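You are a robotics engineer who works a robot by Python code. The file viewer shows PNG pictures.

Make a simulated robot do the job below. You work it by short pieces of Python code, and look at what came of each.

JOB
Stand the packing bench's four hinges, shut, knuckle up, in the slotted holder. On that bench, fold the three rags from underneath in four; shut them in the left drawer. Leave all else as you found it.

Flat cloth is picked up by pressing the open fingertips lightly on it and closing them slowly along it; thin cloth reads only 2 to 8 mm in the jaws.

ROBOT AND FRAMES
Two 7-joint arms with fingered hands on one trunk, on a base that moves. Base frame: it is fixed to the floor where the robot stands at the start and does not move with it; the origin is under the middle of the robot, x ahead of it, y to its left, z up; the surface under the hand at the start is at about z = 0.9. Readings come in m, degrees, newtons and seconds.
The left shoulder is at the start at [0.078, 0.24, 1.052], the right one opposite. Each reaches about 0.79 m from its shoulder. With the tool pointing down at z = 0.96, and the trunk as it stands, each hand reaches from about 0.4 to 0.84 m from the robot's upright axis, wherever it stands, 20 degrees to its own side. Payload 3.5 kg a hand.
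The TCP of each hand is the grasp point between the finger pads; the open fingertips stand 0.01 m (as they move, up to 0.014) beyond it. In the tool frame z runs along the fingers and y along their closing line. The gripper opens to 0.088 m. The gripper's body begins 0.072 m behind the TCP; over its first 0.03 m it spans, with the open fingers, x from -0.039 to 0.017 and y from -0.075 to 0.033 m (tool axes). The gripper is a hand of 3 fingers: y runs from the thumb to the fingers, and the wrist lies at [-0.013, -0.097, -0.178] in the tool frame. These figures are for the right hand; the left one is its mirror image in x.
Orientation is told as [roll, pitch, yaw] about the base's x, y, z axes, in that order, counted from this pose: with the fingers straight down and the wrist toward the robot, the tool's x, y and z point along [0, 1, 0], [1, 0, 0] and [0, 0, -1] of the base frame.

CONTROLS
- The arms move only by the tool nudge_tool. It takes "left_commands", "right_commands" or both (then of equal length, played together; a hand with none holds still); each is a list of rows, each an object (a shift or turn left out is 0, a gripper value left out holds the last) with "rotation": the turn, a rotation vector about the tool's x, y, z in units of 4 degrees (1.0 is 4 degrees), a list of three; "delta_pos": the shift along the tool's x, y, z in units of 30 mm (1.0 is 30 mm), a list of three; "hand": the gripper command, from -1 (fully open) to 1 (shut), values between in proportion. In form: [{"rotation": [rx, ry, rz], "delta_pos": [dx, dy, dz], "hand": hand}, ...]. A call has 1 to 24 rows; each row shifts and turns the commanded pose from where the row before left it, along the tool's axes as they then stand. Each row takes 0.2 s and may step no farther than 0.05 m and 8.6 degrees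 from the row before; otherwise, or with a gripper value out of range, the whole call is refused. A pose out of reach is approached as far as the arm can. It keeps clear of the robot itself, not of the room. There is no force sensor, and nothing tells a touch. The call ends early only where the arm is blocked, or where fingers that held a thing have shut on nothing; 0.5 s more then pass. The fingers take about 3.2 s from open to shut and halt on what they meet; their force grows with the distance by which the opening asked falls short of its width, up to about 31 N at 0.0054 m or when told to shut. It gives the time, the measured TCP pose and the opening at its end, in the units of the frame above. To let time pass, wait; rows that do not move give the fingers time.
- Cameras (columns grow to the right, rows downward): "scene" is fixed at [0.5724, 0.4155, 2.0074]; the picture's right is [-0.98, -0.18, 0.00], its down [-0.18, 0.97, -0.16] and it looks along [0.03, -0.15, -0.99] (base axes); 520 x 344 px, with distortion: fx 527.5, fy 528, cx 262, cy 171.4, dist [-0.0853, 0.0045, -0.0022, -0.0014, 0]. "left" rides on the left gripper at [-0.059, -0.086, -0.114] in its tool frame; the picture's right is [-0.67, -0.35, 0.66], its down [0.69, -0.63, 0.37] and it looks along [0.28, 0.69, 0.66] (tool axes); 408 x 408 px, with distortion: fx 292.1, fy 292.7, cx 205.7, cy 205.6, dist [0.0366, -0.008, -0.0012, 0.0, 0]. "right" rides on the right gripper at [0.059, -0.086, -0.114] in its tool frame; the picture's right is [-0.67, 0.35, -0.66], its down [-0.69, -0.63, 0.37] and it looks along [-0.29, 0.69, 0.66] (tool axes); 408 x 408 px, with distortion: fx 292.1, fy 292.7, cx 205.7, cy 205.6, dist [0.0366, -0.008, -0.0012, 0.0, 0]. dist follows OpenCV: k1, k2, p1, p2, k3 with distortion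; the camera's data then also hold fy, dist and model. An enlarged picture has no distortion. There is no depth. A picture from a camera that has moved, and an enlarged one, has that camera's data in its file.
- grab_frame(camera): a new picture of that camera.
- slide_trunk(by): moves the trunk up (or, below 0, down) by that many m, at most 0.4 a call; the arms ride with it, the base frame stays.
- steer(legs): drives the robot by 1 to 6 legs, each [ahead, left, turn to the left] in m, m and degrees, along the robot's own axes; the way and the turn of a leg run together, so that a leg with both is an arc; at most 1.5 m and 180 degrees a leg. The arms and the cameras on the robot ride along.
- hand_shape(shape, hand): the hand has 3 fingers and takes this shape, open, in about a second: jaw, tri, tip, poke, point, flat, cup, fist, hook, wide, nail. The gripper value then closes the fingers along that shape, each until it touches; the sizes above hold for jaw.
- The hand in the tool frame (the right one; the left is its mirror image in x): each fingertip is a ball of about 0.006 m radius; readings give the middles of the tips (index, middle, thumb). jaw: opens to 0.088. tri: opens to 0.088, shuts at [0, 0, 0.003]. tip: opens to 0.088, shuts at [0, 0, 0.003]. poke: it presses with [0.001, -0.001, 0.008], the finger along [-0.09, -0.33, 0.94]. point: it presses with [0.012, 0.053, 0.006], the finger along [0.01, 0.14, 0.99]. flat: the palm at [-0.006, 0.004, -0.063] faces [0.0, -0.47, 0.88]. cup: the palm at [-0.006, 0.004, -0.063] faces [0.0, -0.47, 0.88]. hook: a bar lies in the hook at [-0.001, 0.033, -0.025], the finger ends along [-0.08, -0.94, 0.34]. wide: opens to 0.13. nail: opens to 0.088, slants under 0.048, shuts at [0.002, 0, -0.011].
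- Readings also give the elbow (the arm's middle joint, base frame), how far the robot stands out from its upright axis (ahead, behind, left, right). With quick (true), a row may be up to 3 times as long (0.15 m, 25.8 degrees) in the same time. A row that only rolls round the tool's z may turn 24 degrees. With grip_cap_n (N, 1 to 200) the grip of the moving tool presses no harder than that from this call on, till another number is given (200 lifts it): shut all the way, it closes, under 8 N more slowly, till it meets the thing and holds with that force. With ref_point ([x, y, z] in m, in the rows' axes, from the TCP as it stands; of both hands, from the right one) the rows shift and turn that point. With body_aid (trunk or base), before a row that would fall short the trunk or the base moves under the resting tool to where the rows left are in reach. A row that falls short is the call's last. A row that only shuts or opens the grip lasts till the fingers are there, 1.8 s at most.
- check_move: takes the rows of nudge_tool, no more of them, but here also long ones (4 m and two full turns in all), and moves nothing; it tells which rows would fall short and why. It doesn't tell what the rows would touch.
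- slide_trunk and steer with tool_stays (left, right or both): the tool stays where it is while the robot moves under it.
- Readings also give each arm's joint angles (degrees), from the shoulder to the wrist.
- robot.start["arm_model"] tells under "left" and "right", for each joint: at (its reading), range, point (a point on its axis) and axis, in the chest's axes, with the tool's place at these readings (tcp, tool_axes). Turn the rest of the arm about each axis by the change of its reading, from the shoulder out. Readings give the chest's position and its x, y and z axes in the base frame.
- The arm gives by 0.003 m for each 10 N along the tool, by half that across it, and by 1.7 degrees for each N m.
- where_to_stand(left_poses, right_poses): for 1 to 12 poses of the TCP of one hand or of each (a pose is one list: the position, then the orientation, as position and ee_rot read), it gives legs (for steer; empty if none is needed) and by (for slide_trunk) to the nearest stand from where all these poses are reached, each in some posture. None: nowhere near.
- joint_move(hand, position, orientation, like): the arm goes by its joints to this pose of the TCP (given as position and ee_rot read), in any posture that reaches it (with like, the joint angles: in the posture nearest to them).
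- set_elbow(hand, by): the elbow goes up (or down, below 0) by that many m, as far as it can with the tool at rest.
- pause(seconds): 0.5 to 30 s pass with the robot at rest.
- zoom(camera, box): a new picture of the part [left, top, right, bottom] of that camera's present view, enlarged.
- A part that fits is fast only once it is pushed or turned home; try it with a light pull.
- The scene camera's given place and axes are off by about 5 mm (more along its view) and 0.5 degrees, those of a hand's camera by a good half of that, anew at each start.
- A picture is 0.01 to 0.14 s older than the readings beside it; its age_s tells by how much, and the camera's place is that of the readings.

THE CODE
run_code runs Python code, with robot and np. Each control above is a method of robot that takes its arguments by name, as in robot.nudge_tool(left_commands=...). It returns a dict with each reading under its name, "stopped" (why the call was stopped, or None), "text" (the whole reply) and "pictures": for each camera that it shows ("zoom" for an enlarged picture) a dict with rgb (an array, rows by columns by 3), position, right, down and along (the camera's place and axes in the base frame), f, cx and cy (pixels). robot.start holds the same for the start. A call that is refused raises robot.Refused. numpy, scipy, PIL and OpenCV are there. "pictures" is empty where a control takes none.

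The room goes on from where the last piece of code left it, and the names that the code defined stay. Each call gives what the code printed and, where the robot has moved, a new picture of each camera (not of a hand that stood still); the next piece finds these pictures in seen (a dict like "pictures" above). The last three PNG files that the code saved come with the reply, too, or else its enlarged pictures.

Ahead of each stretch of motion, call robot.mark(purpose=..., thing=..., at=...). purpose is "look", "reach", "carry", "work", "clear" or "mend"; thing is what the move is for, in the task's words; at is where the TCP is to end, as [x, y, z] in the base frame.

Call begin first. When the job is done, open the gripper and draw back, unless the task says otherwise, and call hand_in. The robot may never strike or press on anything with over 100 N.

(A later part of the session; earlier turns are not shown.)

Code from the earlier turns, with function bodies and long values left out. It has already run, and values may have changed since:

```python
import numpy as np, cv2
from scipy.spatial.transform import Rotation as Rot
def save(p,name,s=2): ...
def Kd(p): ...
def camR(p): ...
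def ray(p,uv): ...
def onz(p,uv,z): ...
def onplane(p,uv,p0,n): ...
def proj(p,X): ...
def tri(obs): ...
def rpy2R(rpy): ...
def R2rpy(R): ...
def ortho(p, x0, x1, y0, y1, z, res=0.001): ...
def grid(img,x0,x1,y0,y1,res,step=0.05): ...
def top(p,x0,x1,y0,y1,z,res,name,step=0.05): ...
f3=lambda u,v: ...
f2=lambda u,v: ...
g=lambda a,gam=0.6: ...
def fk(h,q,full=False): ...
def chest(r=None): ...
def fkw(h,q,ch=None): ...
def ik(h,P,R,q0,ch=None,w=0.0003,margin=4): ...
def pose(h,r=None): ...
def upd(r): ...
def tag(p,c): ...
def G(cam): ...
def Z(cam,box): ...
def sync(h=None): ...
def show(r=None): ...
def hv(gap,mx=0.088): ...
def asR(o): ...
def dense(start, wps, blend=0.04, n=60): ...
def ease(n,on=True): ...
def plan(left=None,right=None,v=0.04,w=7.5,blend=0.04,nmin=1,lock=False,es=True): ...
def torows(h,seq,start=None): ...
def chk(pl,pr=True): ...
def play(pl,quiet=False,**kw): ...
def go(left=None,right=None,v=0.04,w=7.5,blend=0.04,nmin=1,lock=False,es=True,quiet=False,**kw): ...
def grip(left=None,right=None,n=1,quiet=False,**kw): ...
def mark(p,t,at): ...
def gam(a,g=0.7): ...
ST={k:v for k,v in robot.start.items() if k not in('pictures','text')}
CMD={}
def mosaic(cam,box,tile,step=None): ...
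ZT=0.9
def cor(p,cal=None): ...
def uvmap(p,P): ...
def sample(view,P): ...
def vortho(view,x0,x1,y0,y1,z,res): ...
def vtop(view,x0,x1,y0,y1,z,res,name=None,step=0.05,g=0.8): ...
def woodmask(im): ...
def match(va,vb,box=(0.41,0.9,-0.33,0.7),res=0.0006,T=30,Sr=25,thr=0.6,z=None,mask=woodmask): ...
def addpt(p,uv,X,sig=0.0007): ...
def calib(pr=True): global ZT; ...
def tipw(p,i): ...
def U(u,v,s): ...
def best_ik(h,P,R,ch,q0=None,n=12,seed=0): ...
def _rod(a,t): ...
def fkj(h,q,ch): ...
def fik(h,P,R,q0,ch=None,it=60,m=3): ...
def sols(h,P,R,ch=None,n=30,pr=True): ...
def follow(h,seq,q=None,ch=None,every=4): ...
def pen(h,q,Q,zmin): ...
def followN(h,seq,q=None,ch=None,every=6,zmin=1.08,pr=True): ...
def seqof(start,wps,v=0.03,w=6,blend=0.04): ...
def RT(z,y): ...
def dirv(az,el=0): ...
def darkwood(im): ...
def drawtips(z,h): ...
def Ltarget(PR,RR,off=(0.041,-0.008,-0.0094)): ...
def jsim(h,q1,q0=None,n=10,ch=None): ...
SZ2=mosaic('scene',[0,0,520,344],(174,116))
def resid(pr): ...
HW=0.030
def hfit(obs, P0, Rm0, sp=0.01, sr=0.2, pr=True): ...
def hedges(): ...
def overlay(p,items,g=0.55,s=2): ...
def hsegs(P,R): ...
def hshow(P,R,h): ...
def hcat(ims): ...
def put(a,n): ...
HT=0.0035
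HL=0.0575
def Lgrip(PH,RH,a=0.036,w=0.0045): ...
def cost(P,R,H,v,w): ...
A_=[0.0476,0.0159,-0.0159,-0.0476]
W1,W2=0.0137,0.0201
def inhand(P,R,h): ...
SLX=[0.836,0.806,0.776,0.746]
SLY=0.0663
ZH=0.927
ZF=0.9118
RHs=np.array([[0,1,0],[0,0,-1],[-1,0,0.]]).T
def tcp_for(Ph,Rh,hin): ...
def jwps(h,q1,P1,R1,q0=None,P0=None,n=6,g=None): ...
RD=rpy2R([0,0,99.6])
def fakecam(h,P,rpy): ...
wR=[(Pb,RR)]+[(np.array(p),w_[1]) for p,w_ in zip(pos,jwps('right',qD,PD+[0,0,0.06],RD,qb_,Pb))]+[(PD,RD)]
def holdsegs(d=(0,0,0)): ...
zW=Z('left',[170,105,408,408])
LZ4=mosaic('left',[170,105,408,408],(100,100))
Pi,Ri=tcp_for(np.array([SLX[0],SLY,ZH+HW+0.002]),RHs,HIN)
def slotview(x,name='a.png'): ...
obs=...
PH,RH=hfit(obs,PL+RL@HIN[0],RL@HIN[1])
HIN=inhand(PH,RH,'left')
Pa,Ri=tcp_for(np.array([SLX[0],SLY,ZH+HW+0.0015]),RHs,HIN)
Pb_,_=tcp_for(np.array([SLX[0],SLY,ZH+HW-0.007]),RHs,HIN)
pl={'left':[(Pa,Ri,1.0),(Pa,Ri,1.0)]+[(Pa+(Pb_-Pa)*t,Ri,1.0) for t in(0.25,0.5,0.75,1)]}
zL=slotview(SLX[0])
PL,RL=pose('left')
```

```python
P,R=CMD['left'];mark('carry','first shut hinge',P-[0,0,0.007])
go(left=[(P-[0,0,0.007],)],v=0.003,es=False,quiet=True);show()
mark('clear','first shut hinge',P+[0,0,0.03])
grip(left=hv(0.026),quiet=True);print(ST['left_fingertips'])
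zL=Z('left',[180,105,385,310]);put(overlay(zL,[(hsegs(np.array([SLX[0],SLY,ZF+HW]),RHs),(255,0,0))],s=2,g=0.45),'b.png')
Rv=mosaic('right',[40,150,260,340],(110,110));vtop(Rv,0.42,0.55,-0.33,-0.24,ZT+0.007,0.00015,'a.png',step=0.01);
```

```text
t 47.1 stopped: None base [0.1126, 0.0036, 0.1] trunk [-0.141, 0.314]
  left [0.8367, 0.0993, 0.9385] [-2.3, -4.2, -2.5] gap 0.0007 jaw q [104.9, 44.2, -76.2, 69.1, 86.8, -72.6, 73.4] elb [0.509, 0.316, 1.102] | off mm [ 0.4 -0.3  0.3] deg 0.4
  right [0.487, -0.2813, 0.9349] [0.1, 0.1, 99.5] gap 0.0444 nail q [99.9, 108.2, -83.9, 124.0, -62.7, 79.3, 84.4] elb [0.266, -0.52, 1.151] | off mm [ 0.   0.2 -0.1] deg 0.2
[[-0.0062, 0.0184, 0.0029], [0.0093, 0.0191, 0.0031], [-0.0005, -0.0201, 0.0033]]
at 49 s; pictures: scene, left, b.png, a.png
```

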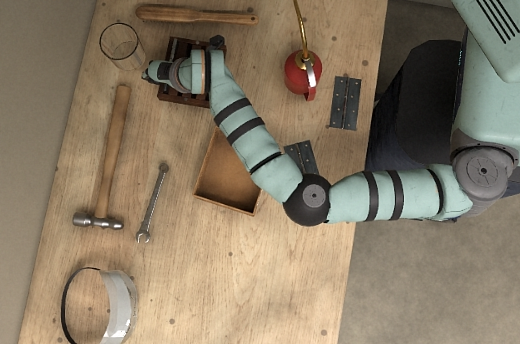

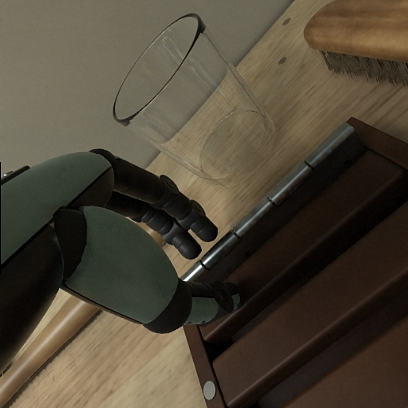

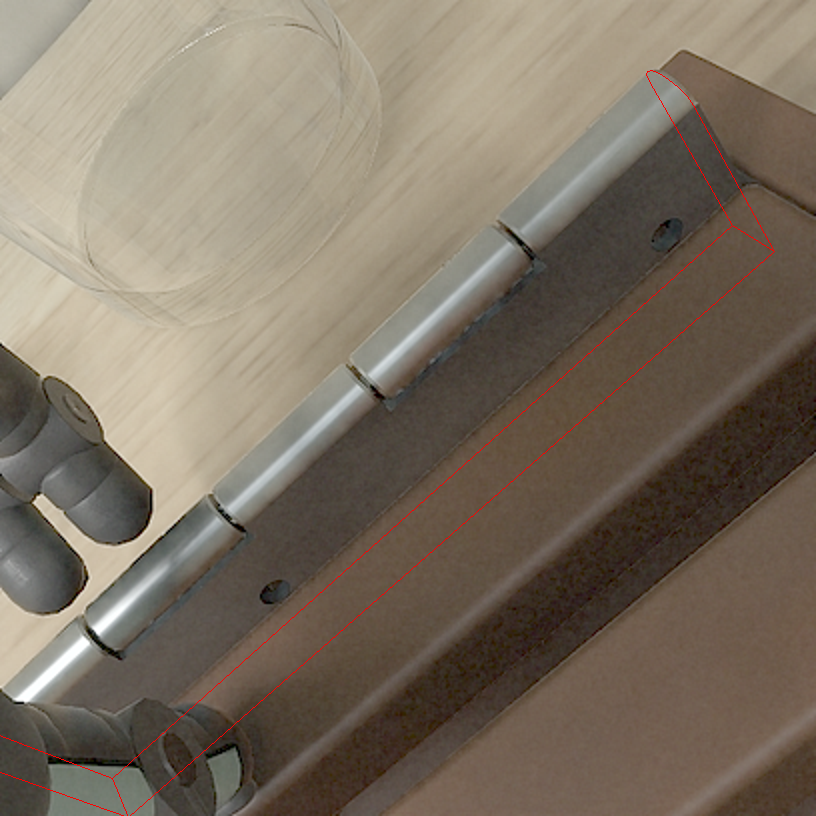

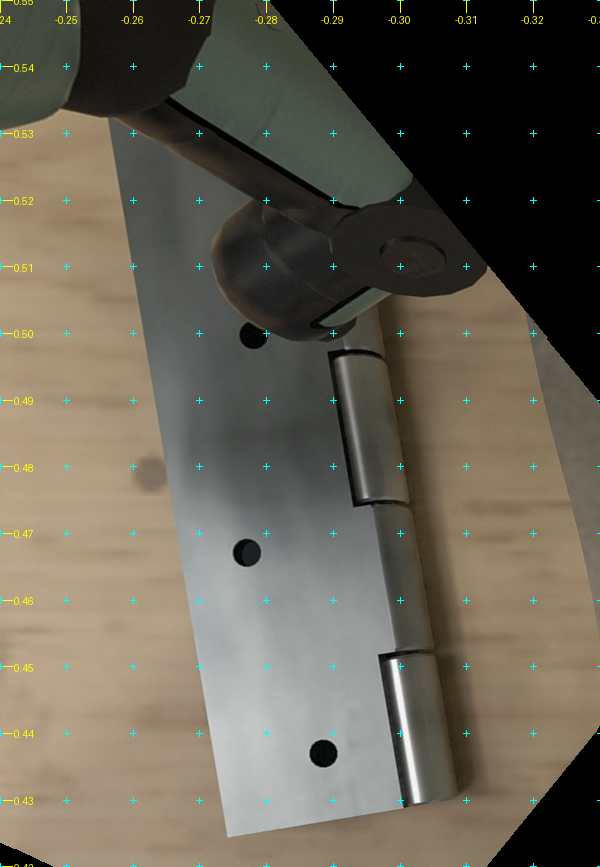

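```python
sync();gD=np.array([0.488,-0.2808,0.8956])
mark('reach','second shut hinge',gD)
P,R=CMD['left']
go(left=[(P+[0,0,0.03],),(P+[-0.02,0.005,0.07],)],right=[(gD+[0,0,0.012],[0,0,99.56]),(gD,)],v=0.014);print(ST['right_fingertips'])
grip(right=1.0,grip_cap_n=5); print(ST['right_fingertips'])
if ST['right_finger_gap']>0.022:
    mark('carry','second shut hinge',gD+[0,0,0.03])
    go(right=[(gD+[0,0,0.03],)],v=0.008,es=False,grip_cap_n=10); print(ST['right_fingertips'])
z=Z('right',[50,100,310,360]);save(gam(z['rgb'],0.6),'a.png',2)
```

```text
t 50.4 stopped: None base [0.1126, 0.0036, 0.1] trunk [-0.141, 0.314]
  left [0.8159, 0.1049, 1.0086] [-2.5, -4.2, -2.5] gap 0.0262 jaw q [110.5, 48.5, -73.6, 73.2, 94.3, -81.1, 75.0] elb [0.499, 0.328, 1.137] | off mm [-0.6  0.8 -0.6] deg 0.1
  right [0.4876, -0.2808, 0.8962] [0.1, 0.1, 99.5] gap 0.0444 nail q [95.2, 106.4, -86.3, 124.6, -63.1, 72.3, 83.8] elb [0.275, -0.52, 1.145] | off mm [-0.4  0.   0.6] deg 0.2
[[-0.0004, 0.028, -0.0108], [-0.0086, -0.0031, -0.0397], [0.0003, -0.0294, -0.0113]]
t 51.9 stopped: None base [0.1126, 0.0036, 0.1] trunk [-0.141, 0.314]
  left [0.8161, 0.1049, 1.0084] [-2.5, -4.2, -2.5] gap 0.0262 jaw q [110.5, 48.5, -73.6, 73.2, 94.3, -81.1, 75.0] elb [0.499, 0.328, 1.137] | off mm [-0.4  0.8 -0.8] deg 0.1
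  right [0.4884, -0.2805, 0.8962] [0.1, 0.1, 99.5] gap 0.0271 nail q [95.2, 106.3, -86.3, 124.5, -63.1, 72.3, 83.9] elb [0.275, -0.52, 1.145] | off mm [0.4 0.3 0.6] deg 0.2
[[0.0018, 0.0179, -0.0101], [-0.0082, -0.0025, -0.0448], [0.0012, -0.0229, -0.0109]]
t 53.2 stopped: None base [0.1126, 0.0036, 0.1] trunk [-0.141, 0.314]
  left [0.8161, 0.1047, 1.0085] [-2.5, -4.2, -2.5] gap 0.0262 jaw q [110.5, 48.5, -73.6, 73.2, 94.3, -81.1, 75.0] elb [0.499, 0.328, 1.137] | off mm [-0.4  0.6 -0.7] deg 0.1
  right [0.4877, -0.2805, 0.9254] [0.0, 0.1, 99.5] gap 0.0253 nail q [97.6, 107.7, -83.2, 124.2, -62.8, 77.4, 84.5] elb [0.269, -0.52, 1.15] | off mm [-0.3  0.3 -0.2] deg 0.1
[[0.0009, 0.0185, -0.0103], [-0.0082, -0.0021, -0.0486], [0.0022, -0.0214, -0.0115]]
at 53 s; pictures: scene, right, left, a.png
```

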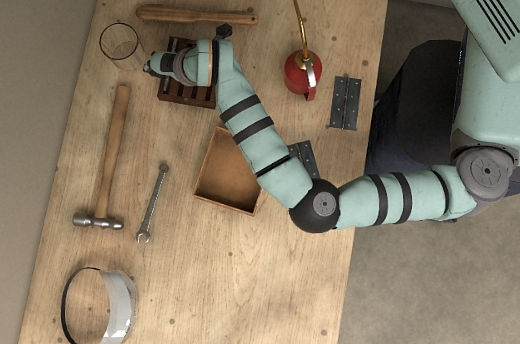

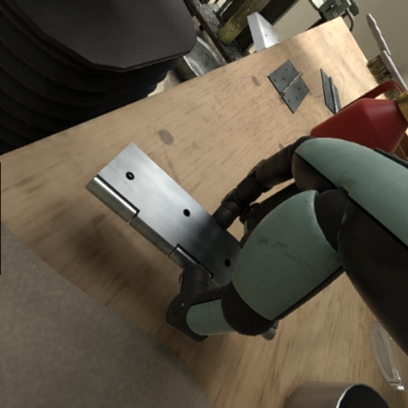

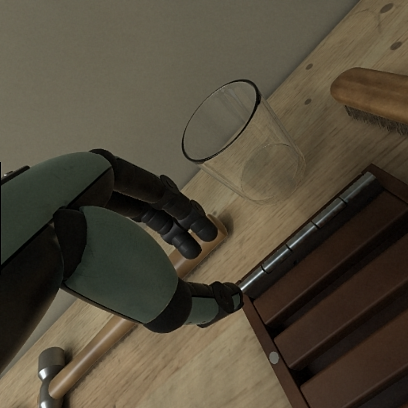

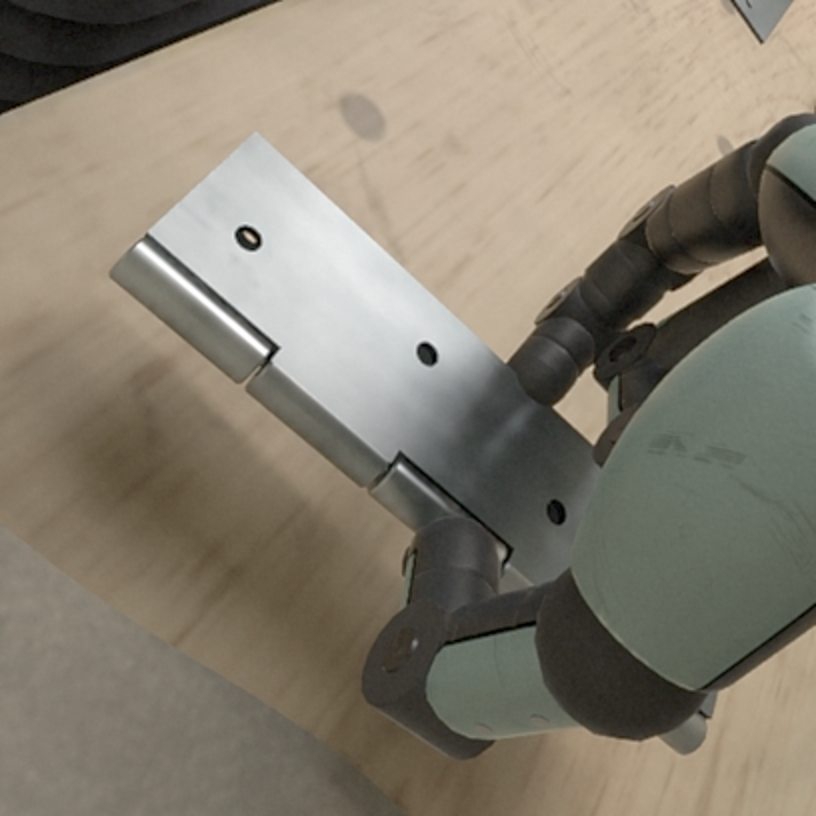

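```python
PRp=np.array([0.5345,0.039,1.185]);RRp=RT(dirv(105,-10),[0,0,-1])
inR=(np.array([0.004,-0.0135,-0.0068]),Rot.from_rotvec([0,-0.06,0]).as_matrix())
PH,RH=PRp+RRp@inR[0],RRp@inR[1]
PLg,RLg=Lgrip(PH,RH,a=0.031);PLp=PLg-RLg[:,2]*0.045
wRb=[(np.array([0.487,-0.28,0.99]),RD)]+[(w_[0],w_[1]) for w_ in wR[-3:0:-1]]+[(PRp-RRp[:,2]*0.055,RRp),(PRp,RRp)]
wLb=[([0.78,0.12,1.07],[0,-4,-10]),([0.68,0.16,1.19],[0,-8,-40]),(PLp+[0.01,0.06,0.01],RLg),(PLp,RLg)]
pl=plan(left=wLb,right=wRb,v=0.035,w=6.5,blend=0.06);print(len(pl['left']));r=chk(pl)
if 'short' not in r['text']:
    mark('carry','second shut hinge',PRp); play(pl); print(ST['right_fingertips'])
    zL=Z('left',[195,125,408,338]);zR2=Z('right',[80,120,290,330]);PR,RR=pose('right');PH,RH=PR+RR@inR[0],RR@inR[1]
    put(overlay(zL,[(hsegs(PH,RH),(255,0,0))],s=2.5),'a.png');put(overlay(zR2,[(hsegs(PH,RH),(255,0,0))],s=2),'b.png')
```

```text
34
every row is in reach
left fingertips at the last pose, as now bent (base frame): [[0.567, 0.033, 1.238], [0.582, 0.037, 1.238], [0.561, 0.071, 1.232]]
right fingertips at the last pose, as now bent (base frame): [[0.537, 0.027, 1.17], [0.538, -0.009, 1.196], [0.536, 0.032, 1.208]]
t 62.2 stopped: None base [0.1126, 0.0036, 0.1] trunk [-0.141, 0.314]
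  left [0.5672, 0.053, 1.2385] [-0.7, -9.9, -71.3] gap 0.0262 jaw q [123.5, 61.8, -48.6, 89.4, 150.0, -96.7, 30.1] elb [0.444, 0.376, 1.214] | off mm [ 0.1  0.6 -0.5] deg 0.2
  right [0.5334, 0.04, 1.1856] [-0.3, 80.1, -75.4] gap 0.0253 nail q [117.6, 56.3, -54.8, 97.2, -71.8, 90.6, -53.7] elb [0.47, -0.358, 1.185] | off mm [-1.1  1.   0.6] deg 0.2
[[0.0009, 0.0185, -0.0103], [-0.0082, -0.0021, -0.0486], [0.0022, -0.0214, -0.0115]]
at 62 s; pictures: scene, right, left, a.png, b.png
```

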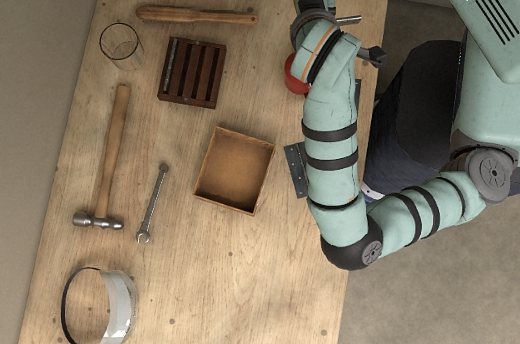

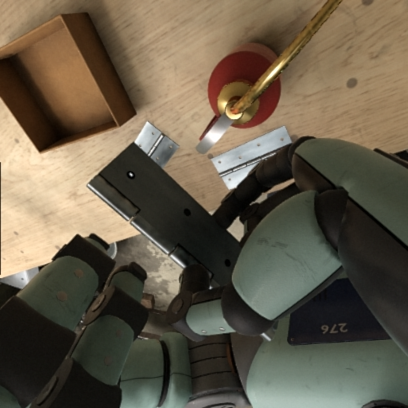

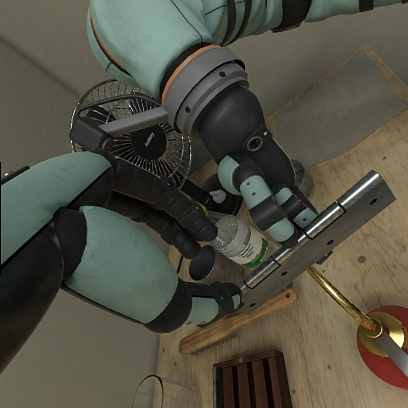

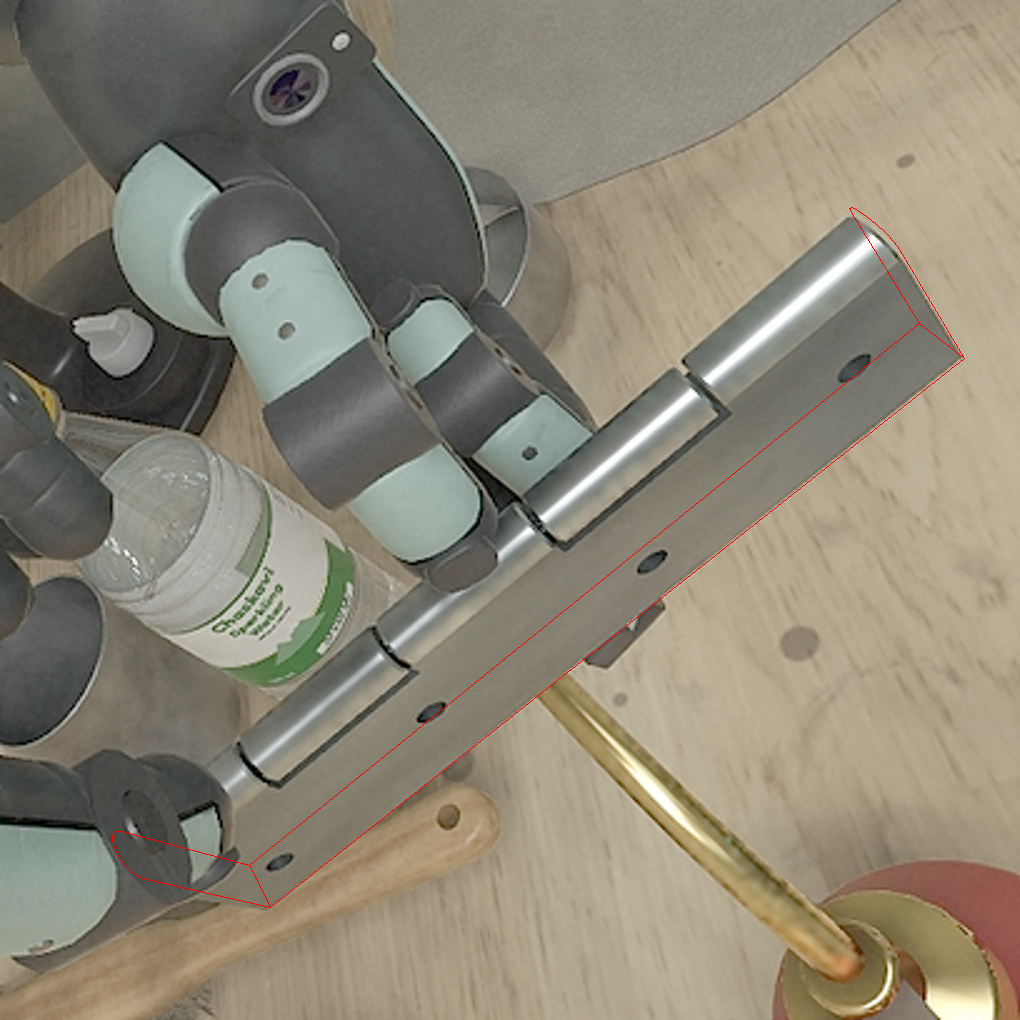

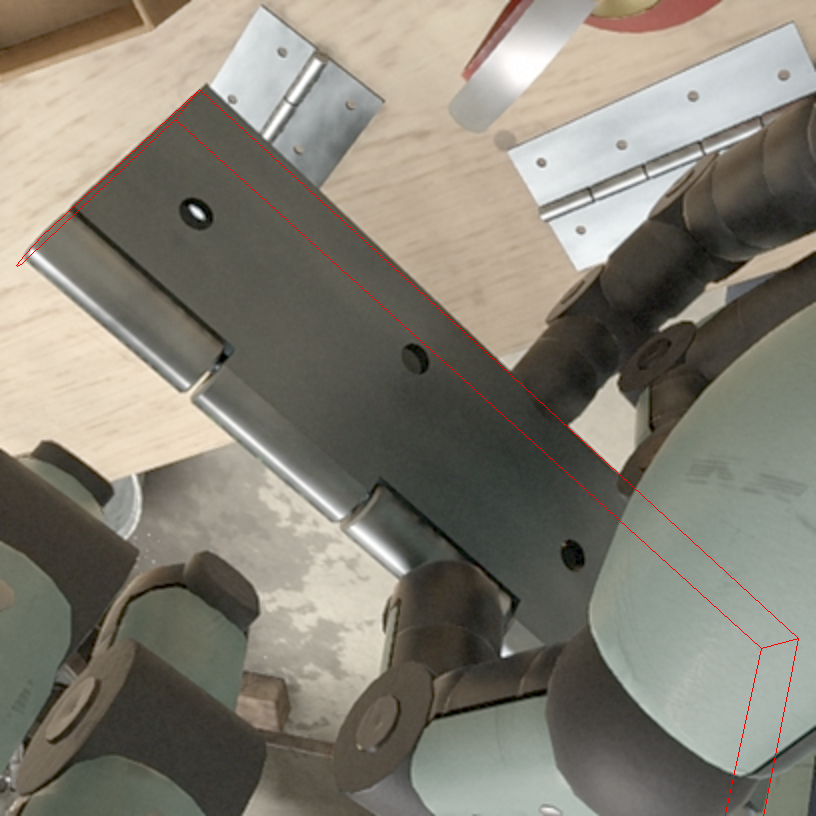

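```python
sync('left');PLg,RLg=Lgrip(PH,RH,a=0.030)
mark('reach','second shut hinge',PLg)
go(left=[(PLg-RLg[:,2]*0.015,RLg),(PLg,RLg)],v=0.013,quiet=True)
grip(left=1.0,grip_cap_n=200);print(ST['left_fingertips'],ST['right_fingertips'])
zL=Z('left',[180,105,385,310]);save(gam(zL['rgb'],.6),'b.png',1.7)
a=vtop(SZ2,0.41,0.59,0.0,0.31,ZT+0.002,0.00025,'a.png',step=0.01)
```

```text
t 65.6 stopped: None base [0.1126, 0.0036, 0.1] trunk [-0.141, 0.314]
  left [0.5665, 0.0454, 1.1947] [-0.7, -10.0, -71.8] gap 0.0007 jaw q [117.3, 63.0, -47.6, 97.6, 144.5, -90.1, 29.3] elb [0.45, 0.388, 1.19] | off mm [-0.6 -0.1 -0.6] deg 0.2
  right [0.5333, 0.04, 1.1858] [-0.4, 80.2, -75.6] gap 0.0251 nail q [117.6, 56.3, -54.8, 97.2, -71.7, 90.6, -53.7] elb [0.47, -0.358, 1.184] | off mm [-1.2  1.   0.8] deg 0.3
[[-0.0055, 0.0072, 0.0031], [0.0086, 0.007, 0.003], [0.0, -0.0073, 0.0027]] [[0.0008, 0.018, -0.0101], [-0.0082, -0.0021, -0.0486], [0.0022, -0.0214, -0.0115]]
at 66 s; pictures: scene, left, b.png, a.png
```

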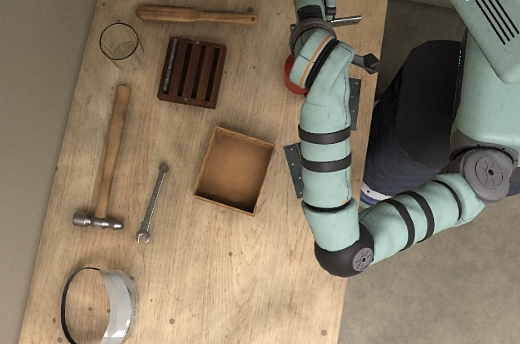

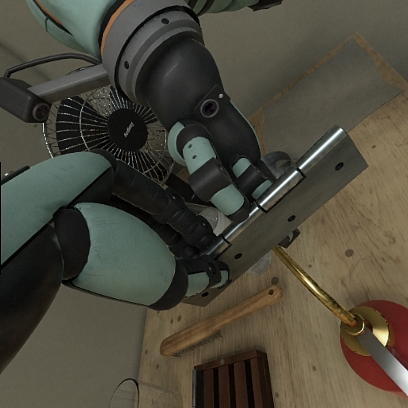

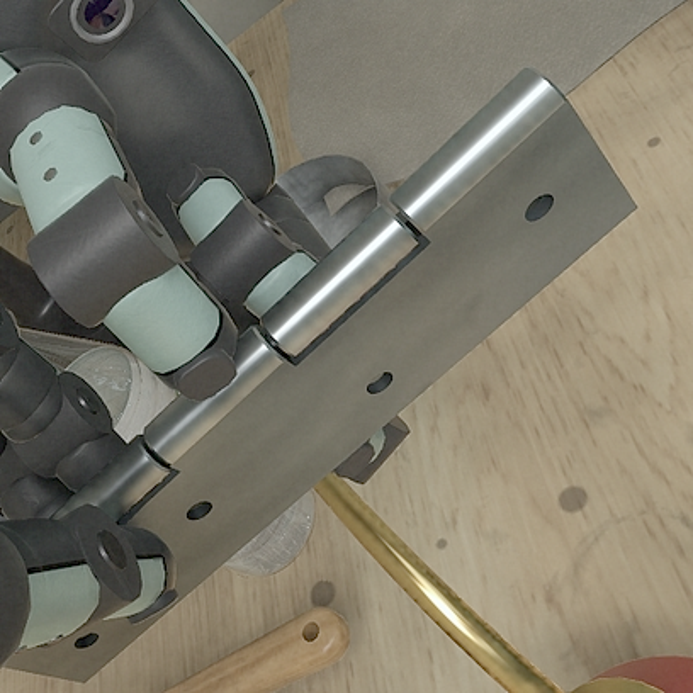

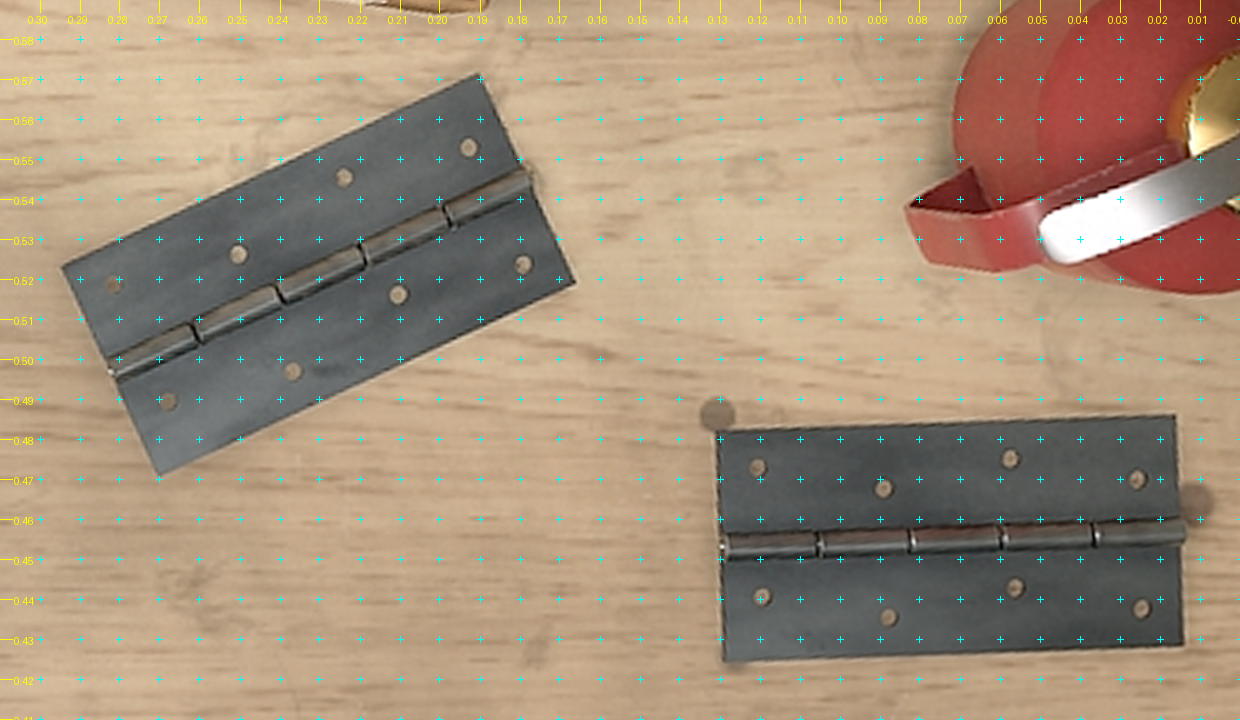

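```python
mark('clear','second shut hinge',pose('right')[0]);grip(right=hv(0.044));sync()
HIN0=(np.array([-0.030,0.0005,-0.004]),HIN[1])
Pi,Ri=tcp_for(np.array([SLX[1],SLY,ZH+HW+0.016]),RHs,(HIN0[0],Rot.from_rotvec([-0.04,0.02,-0.02]).as_matrix()@np.array([[1,0,0],[0,0,1],[0,-1,0.]]).T))
print(Pi,R2rpy(Ri))
cA=np.array([0.4555,0.0727,ZT]);uA=dirv(2.0)
PA=cA-uA*0.0125+[0,0,0.03];RA=rpy2R([0,-2.5,2.0])
PR,RR=CMD['right'];Pb=PR-RR[:,2]*0.06;PL,RL=CMD['left']
wL=[(PL+[0.01,0.04,0.0],RL),([0.70,0.13,1.12],[0,-5,-30]),(Pi+[0,0,0.05],Ri),(Pi,Ri)]
wR=[(Pb,RR),([0.50,-0.03,1.14],[0,45,-55]),([0.455,0.03,1.04],[0,5,-15]),(PA+[0,0,0.04],RA),(PA,RA)]
pl=plan(left=wL,right=wR,v=0.035,w=7,blend=0.06);print(len(pl['left']));q,*_=followN('right',pl['right'],every=4);r=chk(pl)
print('drag and tilt');followN('right',seqof((PA,RA),[(PA-[0,0,0.03],),([0.445,-0.05,0.9],),([0.475,-0.15,0.9],),(None,[0,33,0])]),q,every=4);
```

```text
t 67.5 stopped: None base [0.1126, 0.0036, 0.1] trunk [-0.141, 0.314]
  left [0.5666, 0.0454, 1.1944] [-0.7, -9.9, -71.8] gap 0.0007 jaw q [117.3, 63.0, -47.6, 97.6, 144.5, -90.1, 29.3] elb [0.45, 0.388, 1.19] | off mm [-0.5 -0.1 -0.9] deg 0.2
  right [0.5329, 0.0391, 1.1855] [-0.1, 80.1, -75.3] gap 0.0432 nail q [117.5, 56.5, -54.8, 97.4, -71.7, 90.7, -53.7] elb [0.469, -0.359, 1.184] | off mm [-1.6  0.1  0.5] deg 0.2
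[0.80592753 0.09621983 0.96841213] [-1.16937792  2.28005943 -1.16937792]
21
    3 [124.  63. -63.  95. -75. 106. -73.] err 0.0 elb [ 0.45 -0.38  1.21] wr [ 0.56 -0.15  1.33]
    7 [136.  57. -74.  98. -88. 121. -89.] err 0.0 elb [ 0.44 -0.34  1.25] wr [ 0.52 -0.08  1.33]
    11 [141.  50. -77. 109. -99. 117. -92.] err 0.0 elb [ 0.44 -0.3   1.27] wr [ 0.46 -0.02  1.29]
    15 [ 139.   37.  -74.  119. -120.  123.  -95.] err 0.0 elb [ 0.46 -0.24  1.26] wr [0.38 0.04 1.23]
    19 [ 134.   24.  -82.  127. -138.  112.  -86.] err 0.0 elb [ 0.48 -0.17  1.22] wr [0.34 0.06 1.12]
    20 [ 136.   23.  -86.  127. -137.  108.  -82.] err 0.0 elb [ 0.47 -0.17  1.22] wr [0.34 0.06 1.1 ]
every row is in reach
left fingertips at the last pose, as now bent (base frame): [[0.814, 0.091, 0.966], [0.814, 0.104, 0.966], [0.8, 0.095, 0.968]]
right fingertips at the last pose, as now bent (base frame): [[0.471, 0.073, 0.942], [0.439, 0.064, 0.97], [0.415, 0.071, 0.94]]
drag and tilt
    3 [ 167.   22. -118.  141. -120.   58.  -46.] err 0.0066 elb [ 0.36 -0.15  1.33] wr [ 0.34 -0.02  1.07]
    7 [ 167.   34. -138.  141. -120.   44.  -59.] err 0.0572 elb [ 0.37 -0.21  1.34] wr [ 0.42 -0.09  1.08]
    11 [ 163.   54. -144.  141. -106.   42.  -89.] err 0.0278 elb [ 0.37 -0.32  1.32] wr [ 0.45 -0.15  1.1 ]
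    15 [ 152.   63. -134.  134.  -85.   56. -120.] err 0.0 elb [ 0.4  -0.37  1.28] wr [ 0.49 -0.16  1.1 ]
at 68 s; pictures: scene, right
```

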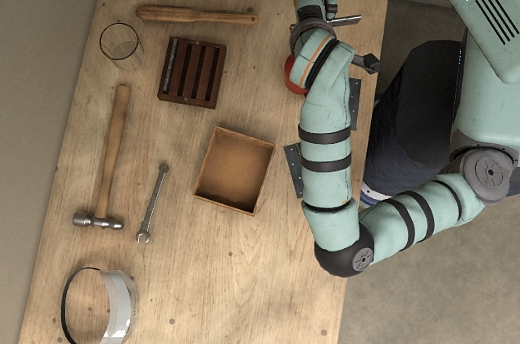

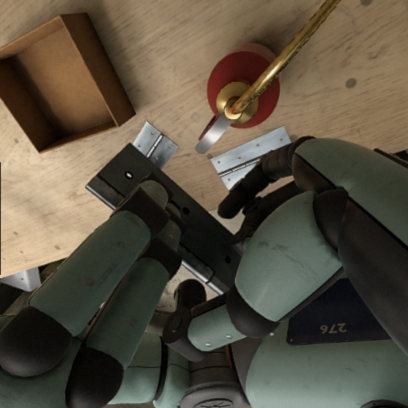

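```python
mark('carry','second shut hinge',Pi); play(pl); print(ST['left_fingertips'],ST['right_fingertips'])
zL=Z('left',[180,105,385,310]);save(gam(zL['rgb'],.5),'a.png',2.5)
Rv=mosaic('right',[20,130,300,380],(140,140));vtop(Rv,0.41,0.50,0.0,0.145,ZT+0.002,0.00015,'b.png',step=0.01);
```

```text
t 73.1 stopped: None base [0.1126, 0.0036, 0.1] trunk [-0.141, 0.314]
  left [0.8072, 0.096, 0.9693] [-1.2, 2.2, -0.9] gap 0.0 jaw q [109.1, 44.6, -75.1, 70.2, 97.7, -84.9, 77.0] elb [0.507, 0.312, 1.125] | off mm [ 1.3 -0.2  0.9] deg 0.3
  right [0.4442, 0.072, 0.9304] [-0.2, -2.5, 2.1] gap 0.0432 nail q [135.2, 22.8, -85.0, 127.8, -137.4, 109.6, -82.3] elb [0.4741, -0.168, 1.223] | off mm [ 1.2 -0.3 -0.2] deg 0.2
[[-0.0055, 0.0072, 0.0031], [0.01, 0.0053, 0.003], [-0.0006, -0.0074, 0.0028]] [[0.0001, 0.0281, -0.0106], [-0.0081, -0.0023, -0.0402], [-0.0004, -0.029, -0.0113]]
at 73 s; pictures: scene, right, left, a.png, b.png
```

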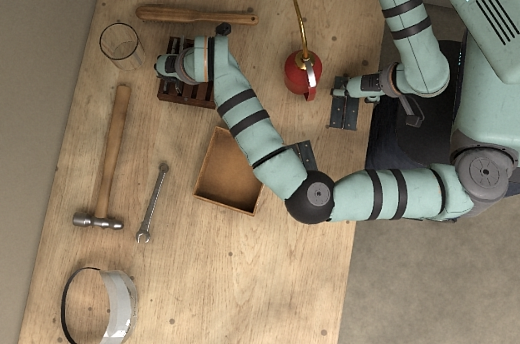

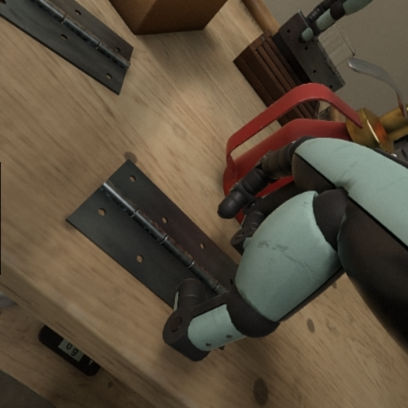

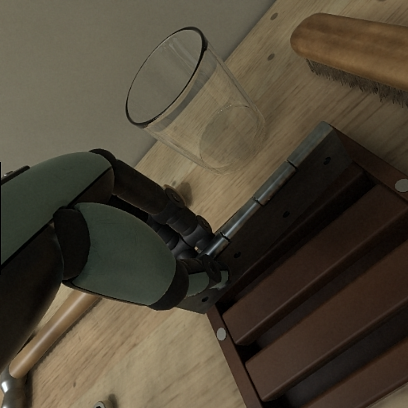

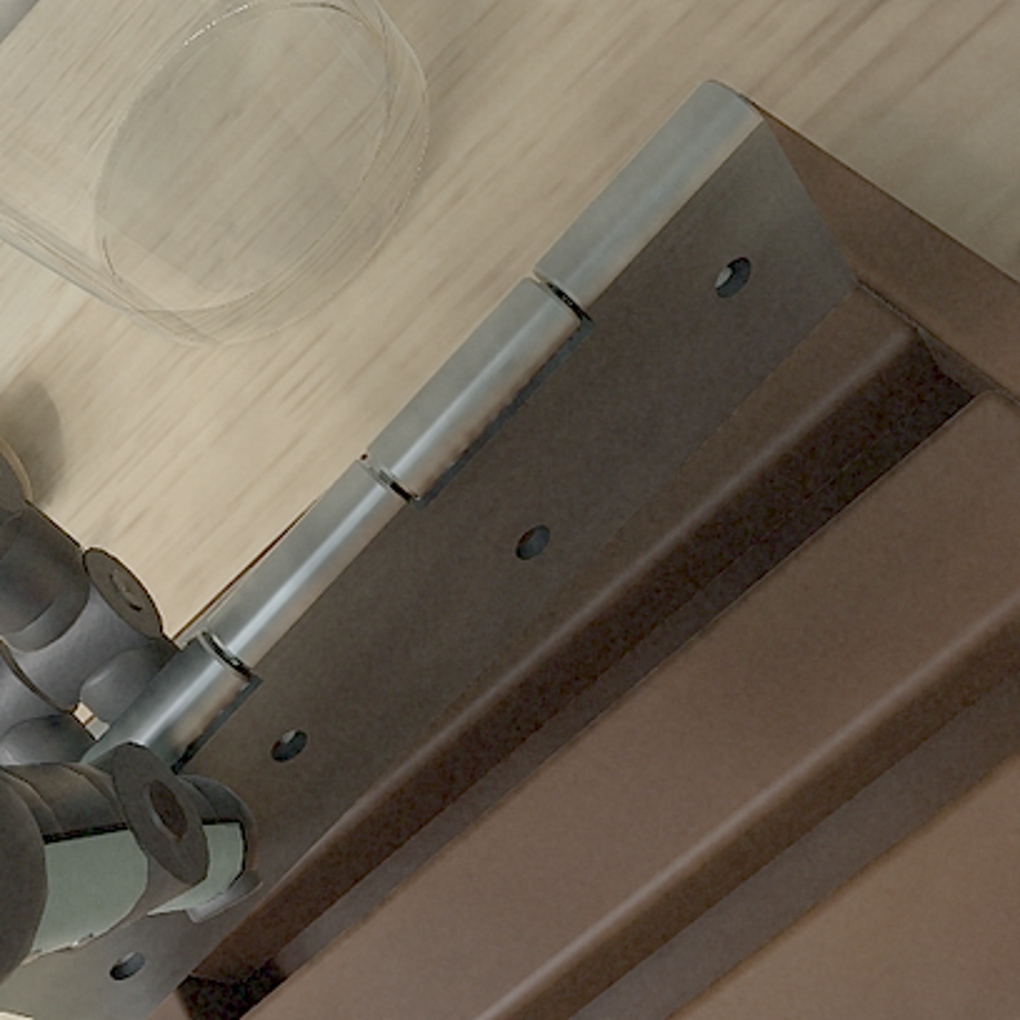

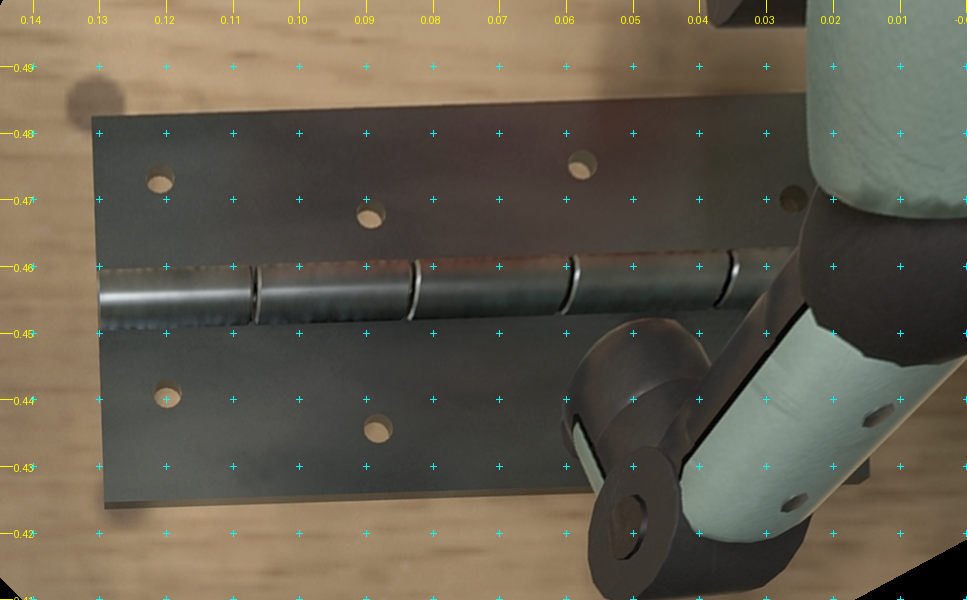

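```python
obs=[(zL,U(858,281,2.5),[-HL,HW,HT]),(zL,U(127,966,2.5),[A_[0],W2,HT]),(zL,U(289,745,2.5),[A_[1],W1,HT]),(zL,U(532,542,2.5),[A_[2],W2,HT]),(zL,U(733,276,2.5),[A_[3],W1,HT])]
PL,RL=pose('left');PH,RH=hfit(obs,PL+RL@HIN[0],RL@HIN[1]);hshow(PH,RH,'left')
zR2=Z('right',[255,0,355,100])
put(hcat([overlay(zL,[(hsegs(PH,RH),(255,0,0)),(holdsegs(),(0,255,0))],s=2,g=0.45),overlay(zR2,[(hsegs(PH,RH),(255,0,0)),(holdsegs(),(0,255,0))],s=2,g=0.45)]),'a.png')
```

```text
res mm [-0.0, 0.0, 0.0, 0.0, 0.0, -0.0, -0.1, 0.1, 0.0, -0.1]
hinge [0.8099 0.0672 0.9745] axis [-0.108  0.994  0.025] w [-0.034  0.022 -0.999] | in left [-28.9   3.   -4.7] axis [ 0.991 -0.124 -0.042] w [0.042 0.004 0.999]
at 73 s; pictures: a.png
```

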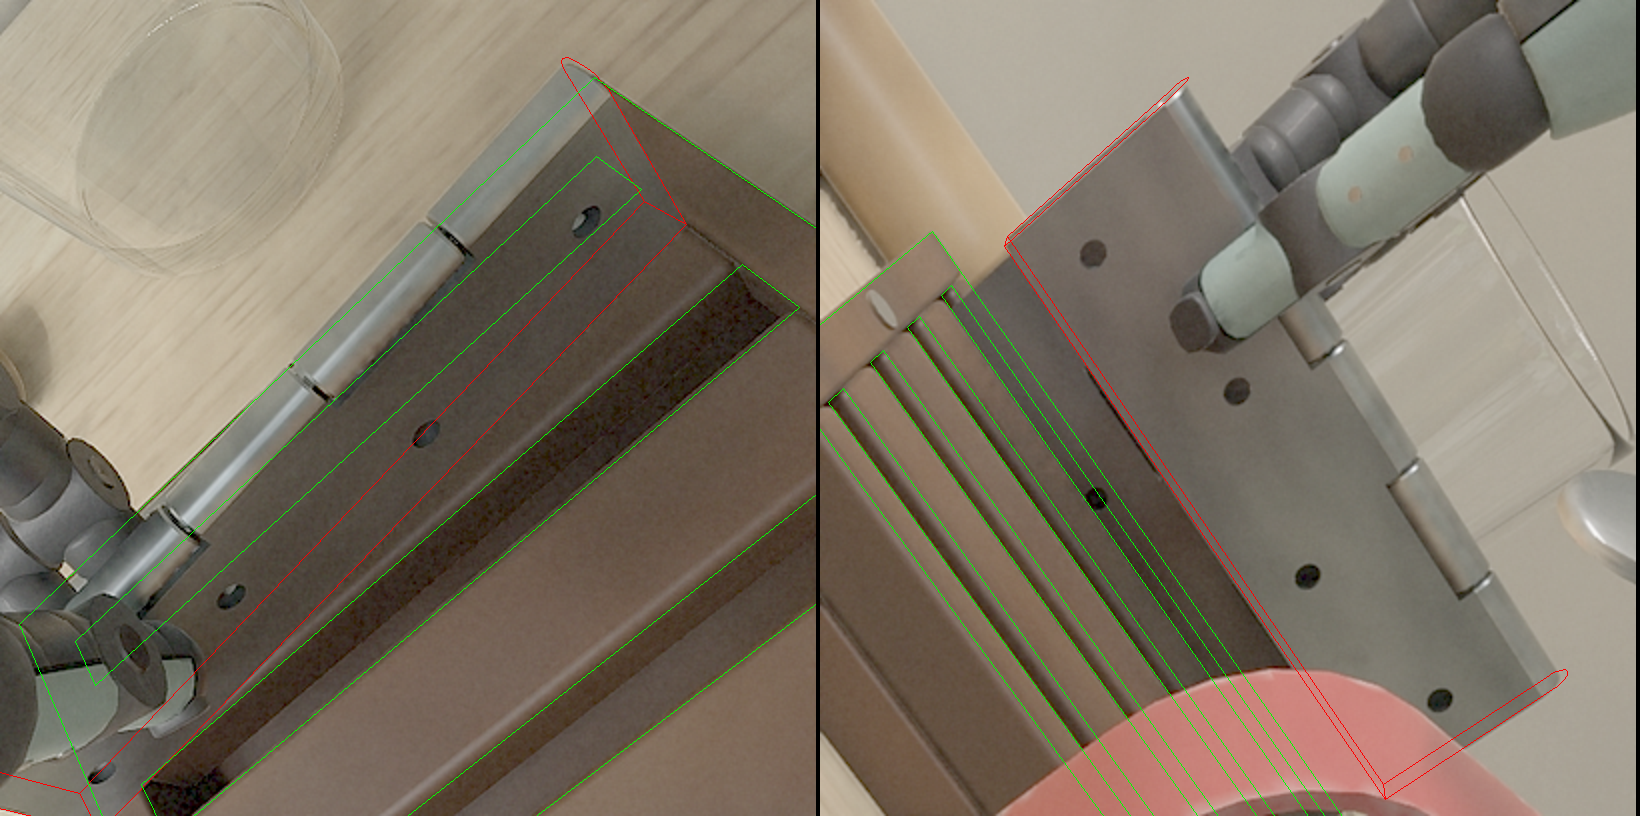

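```python
HIN=inhand(PH,RH,'left');sync('left')
Pi,Ri=tcp_for(np.array([SLX[1],SLY,ZH+HW+0.003]),RHs,HIN)
mark('carry','second shut hinge',Pi);go(left=[(Pi,Ri)],v=0.005,w=2.5,es=False)
zL=slotview(SLX[1]);PL,RL=pose('left');put(overlay(zL,[(hsegs(PL+RL@HIN[0],RL@HIN[1]),(255,0,0)),(holdsegs(),(0,255,0))],s=2.5,g=0.45),'b.png')
```

```text
t 74.4 stopped: None base [0.1126, 0.0036, 0.1] trunk [-0.141, 0.314]
  left [0.8063, 0.095, 0.9547] [-2.5, 0.3, -7.4] gap 0.0 jaw q [106.6, 47.1, -75.0, 73.9, 95.3, -77.4, 70.2] elb [0.504, 0.327, 1.115] | off mm [-0.3 -0.1  0.6] deg 0.3
  right [0.4442, 0.0721, 0.9304] [-0.2, -2.5, 2.1] gap 0.0432 nail q [135.4, 22.9, -84.9, 127.8, -137.2, 109.7, -82.4] elb [0.474, -0.168, 1.222] | off mm [ 1.2 -0.2 -0.2] deg 0.2
at 74 s; pictures: scene, left, a.png, b.png
```

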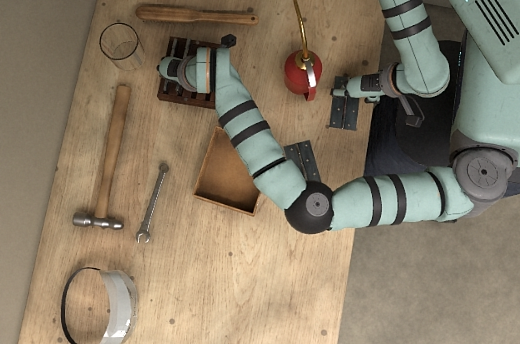

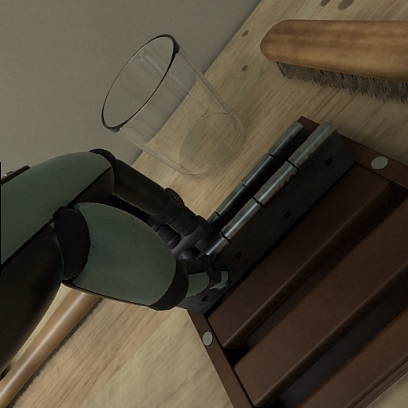

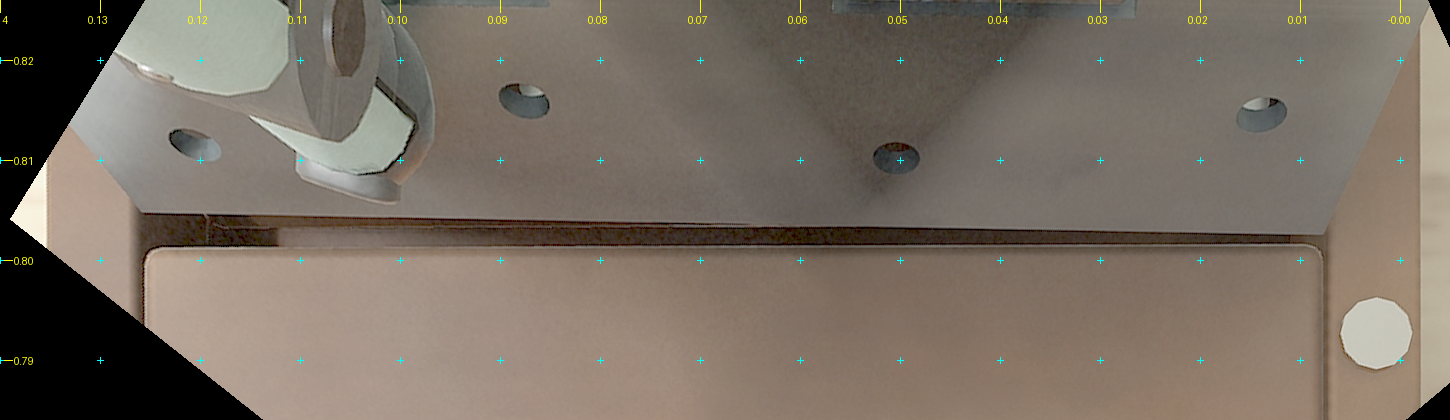

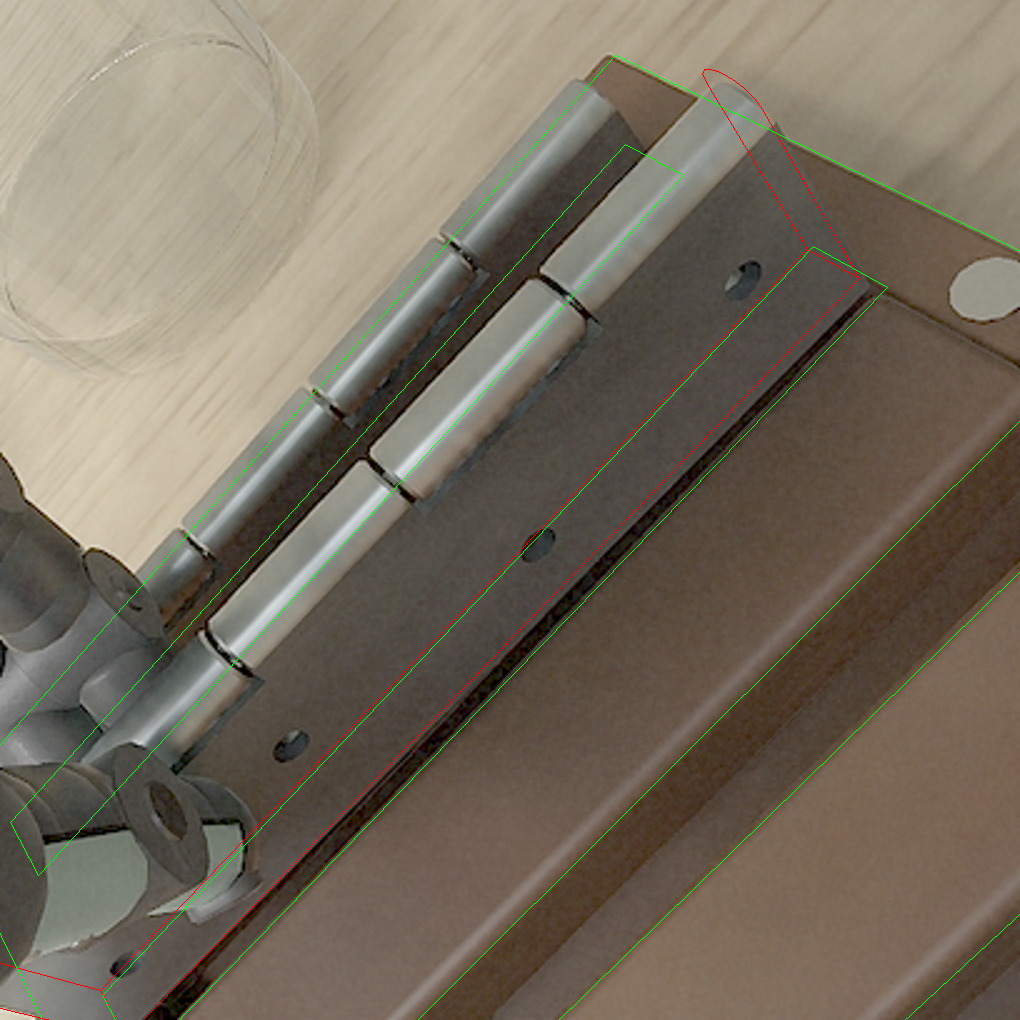

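```python
sync('left');PL,RL=CMD['left']
def twist(P,R,c,deg,d=(0,0,0)):
    Q=Rot.from_euler('z',deg,degrees=True).as_matrix();c=np.array(c,float);return c+Q@(P-c)+np.array(d),Q@R
Pa,Ri=twist(PL,RL,[SLX[1],SLY,0],0.95,[0.0014,0.0001,-0.001]);Pb_=Pa.copy();Pb_[2]=0.945
mark('carry','second shut hinge',Pb_)
pl={'left':[(Pa,Ri,1.0),(Pa,Ri,1.0)]+[(Pa+(Pb_-Pa)*t,Ri,1.0) for t in(0.25,0.5,0.75,1)]};play(pl)
zL=slotview(SLX[1])
```

```text
t 75.9 stopped: None base [0.1126, 0.0036, 0.1] trunk [-0.141, 0.314]
  left [0.8074, 0.0957, 0.9447] [-2.4, 0.4, -6.4] gap 0.0 jaw q [105.9, 46.7, -75.4, 73.9, 94.1, -76.9, 71.5] elb [0.505, 0.327, 1.11] | off mm [ 0.2  0.6 -0.3] deg 0.1
  right [0.4442, 0.072, 0.9304] [-0.2, -2.5, 2.1] gap 0.0432 nail q [135.4, 22.9, -84.9, 127.8, -137.2, 109.7, -82.4] elb [0.474, -0.168, 1.222] | off mm [ 1.2 -0.3 -0.2] deg 0.2
at 76 s; pictures: scene, left, a.png
```

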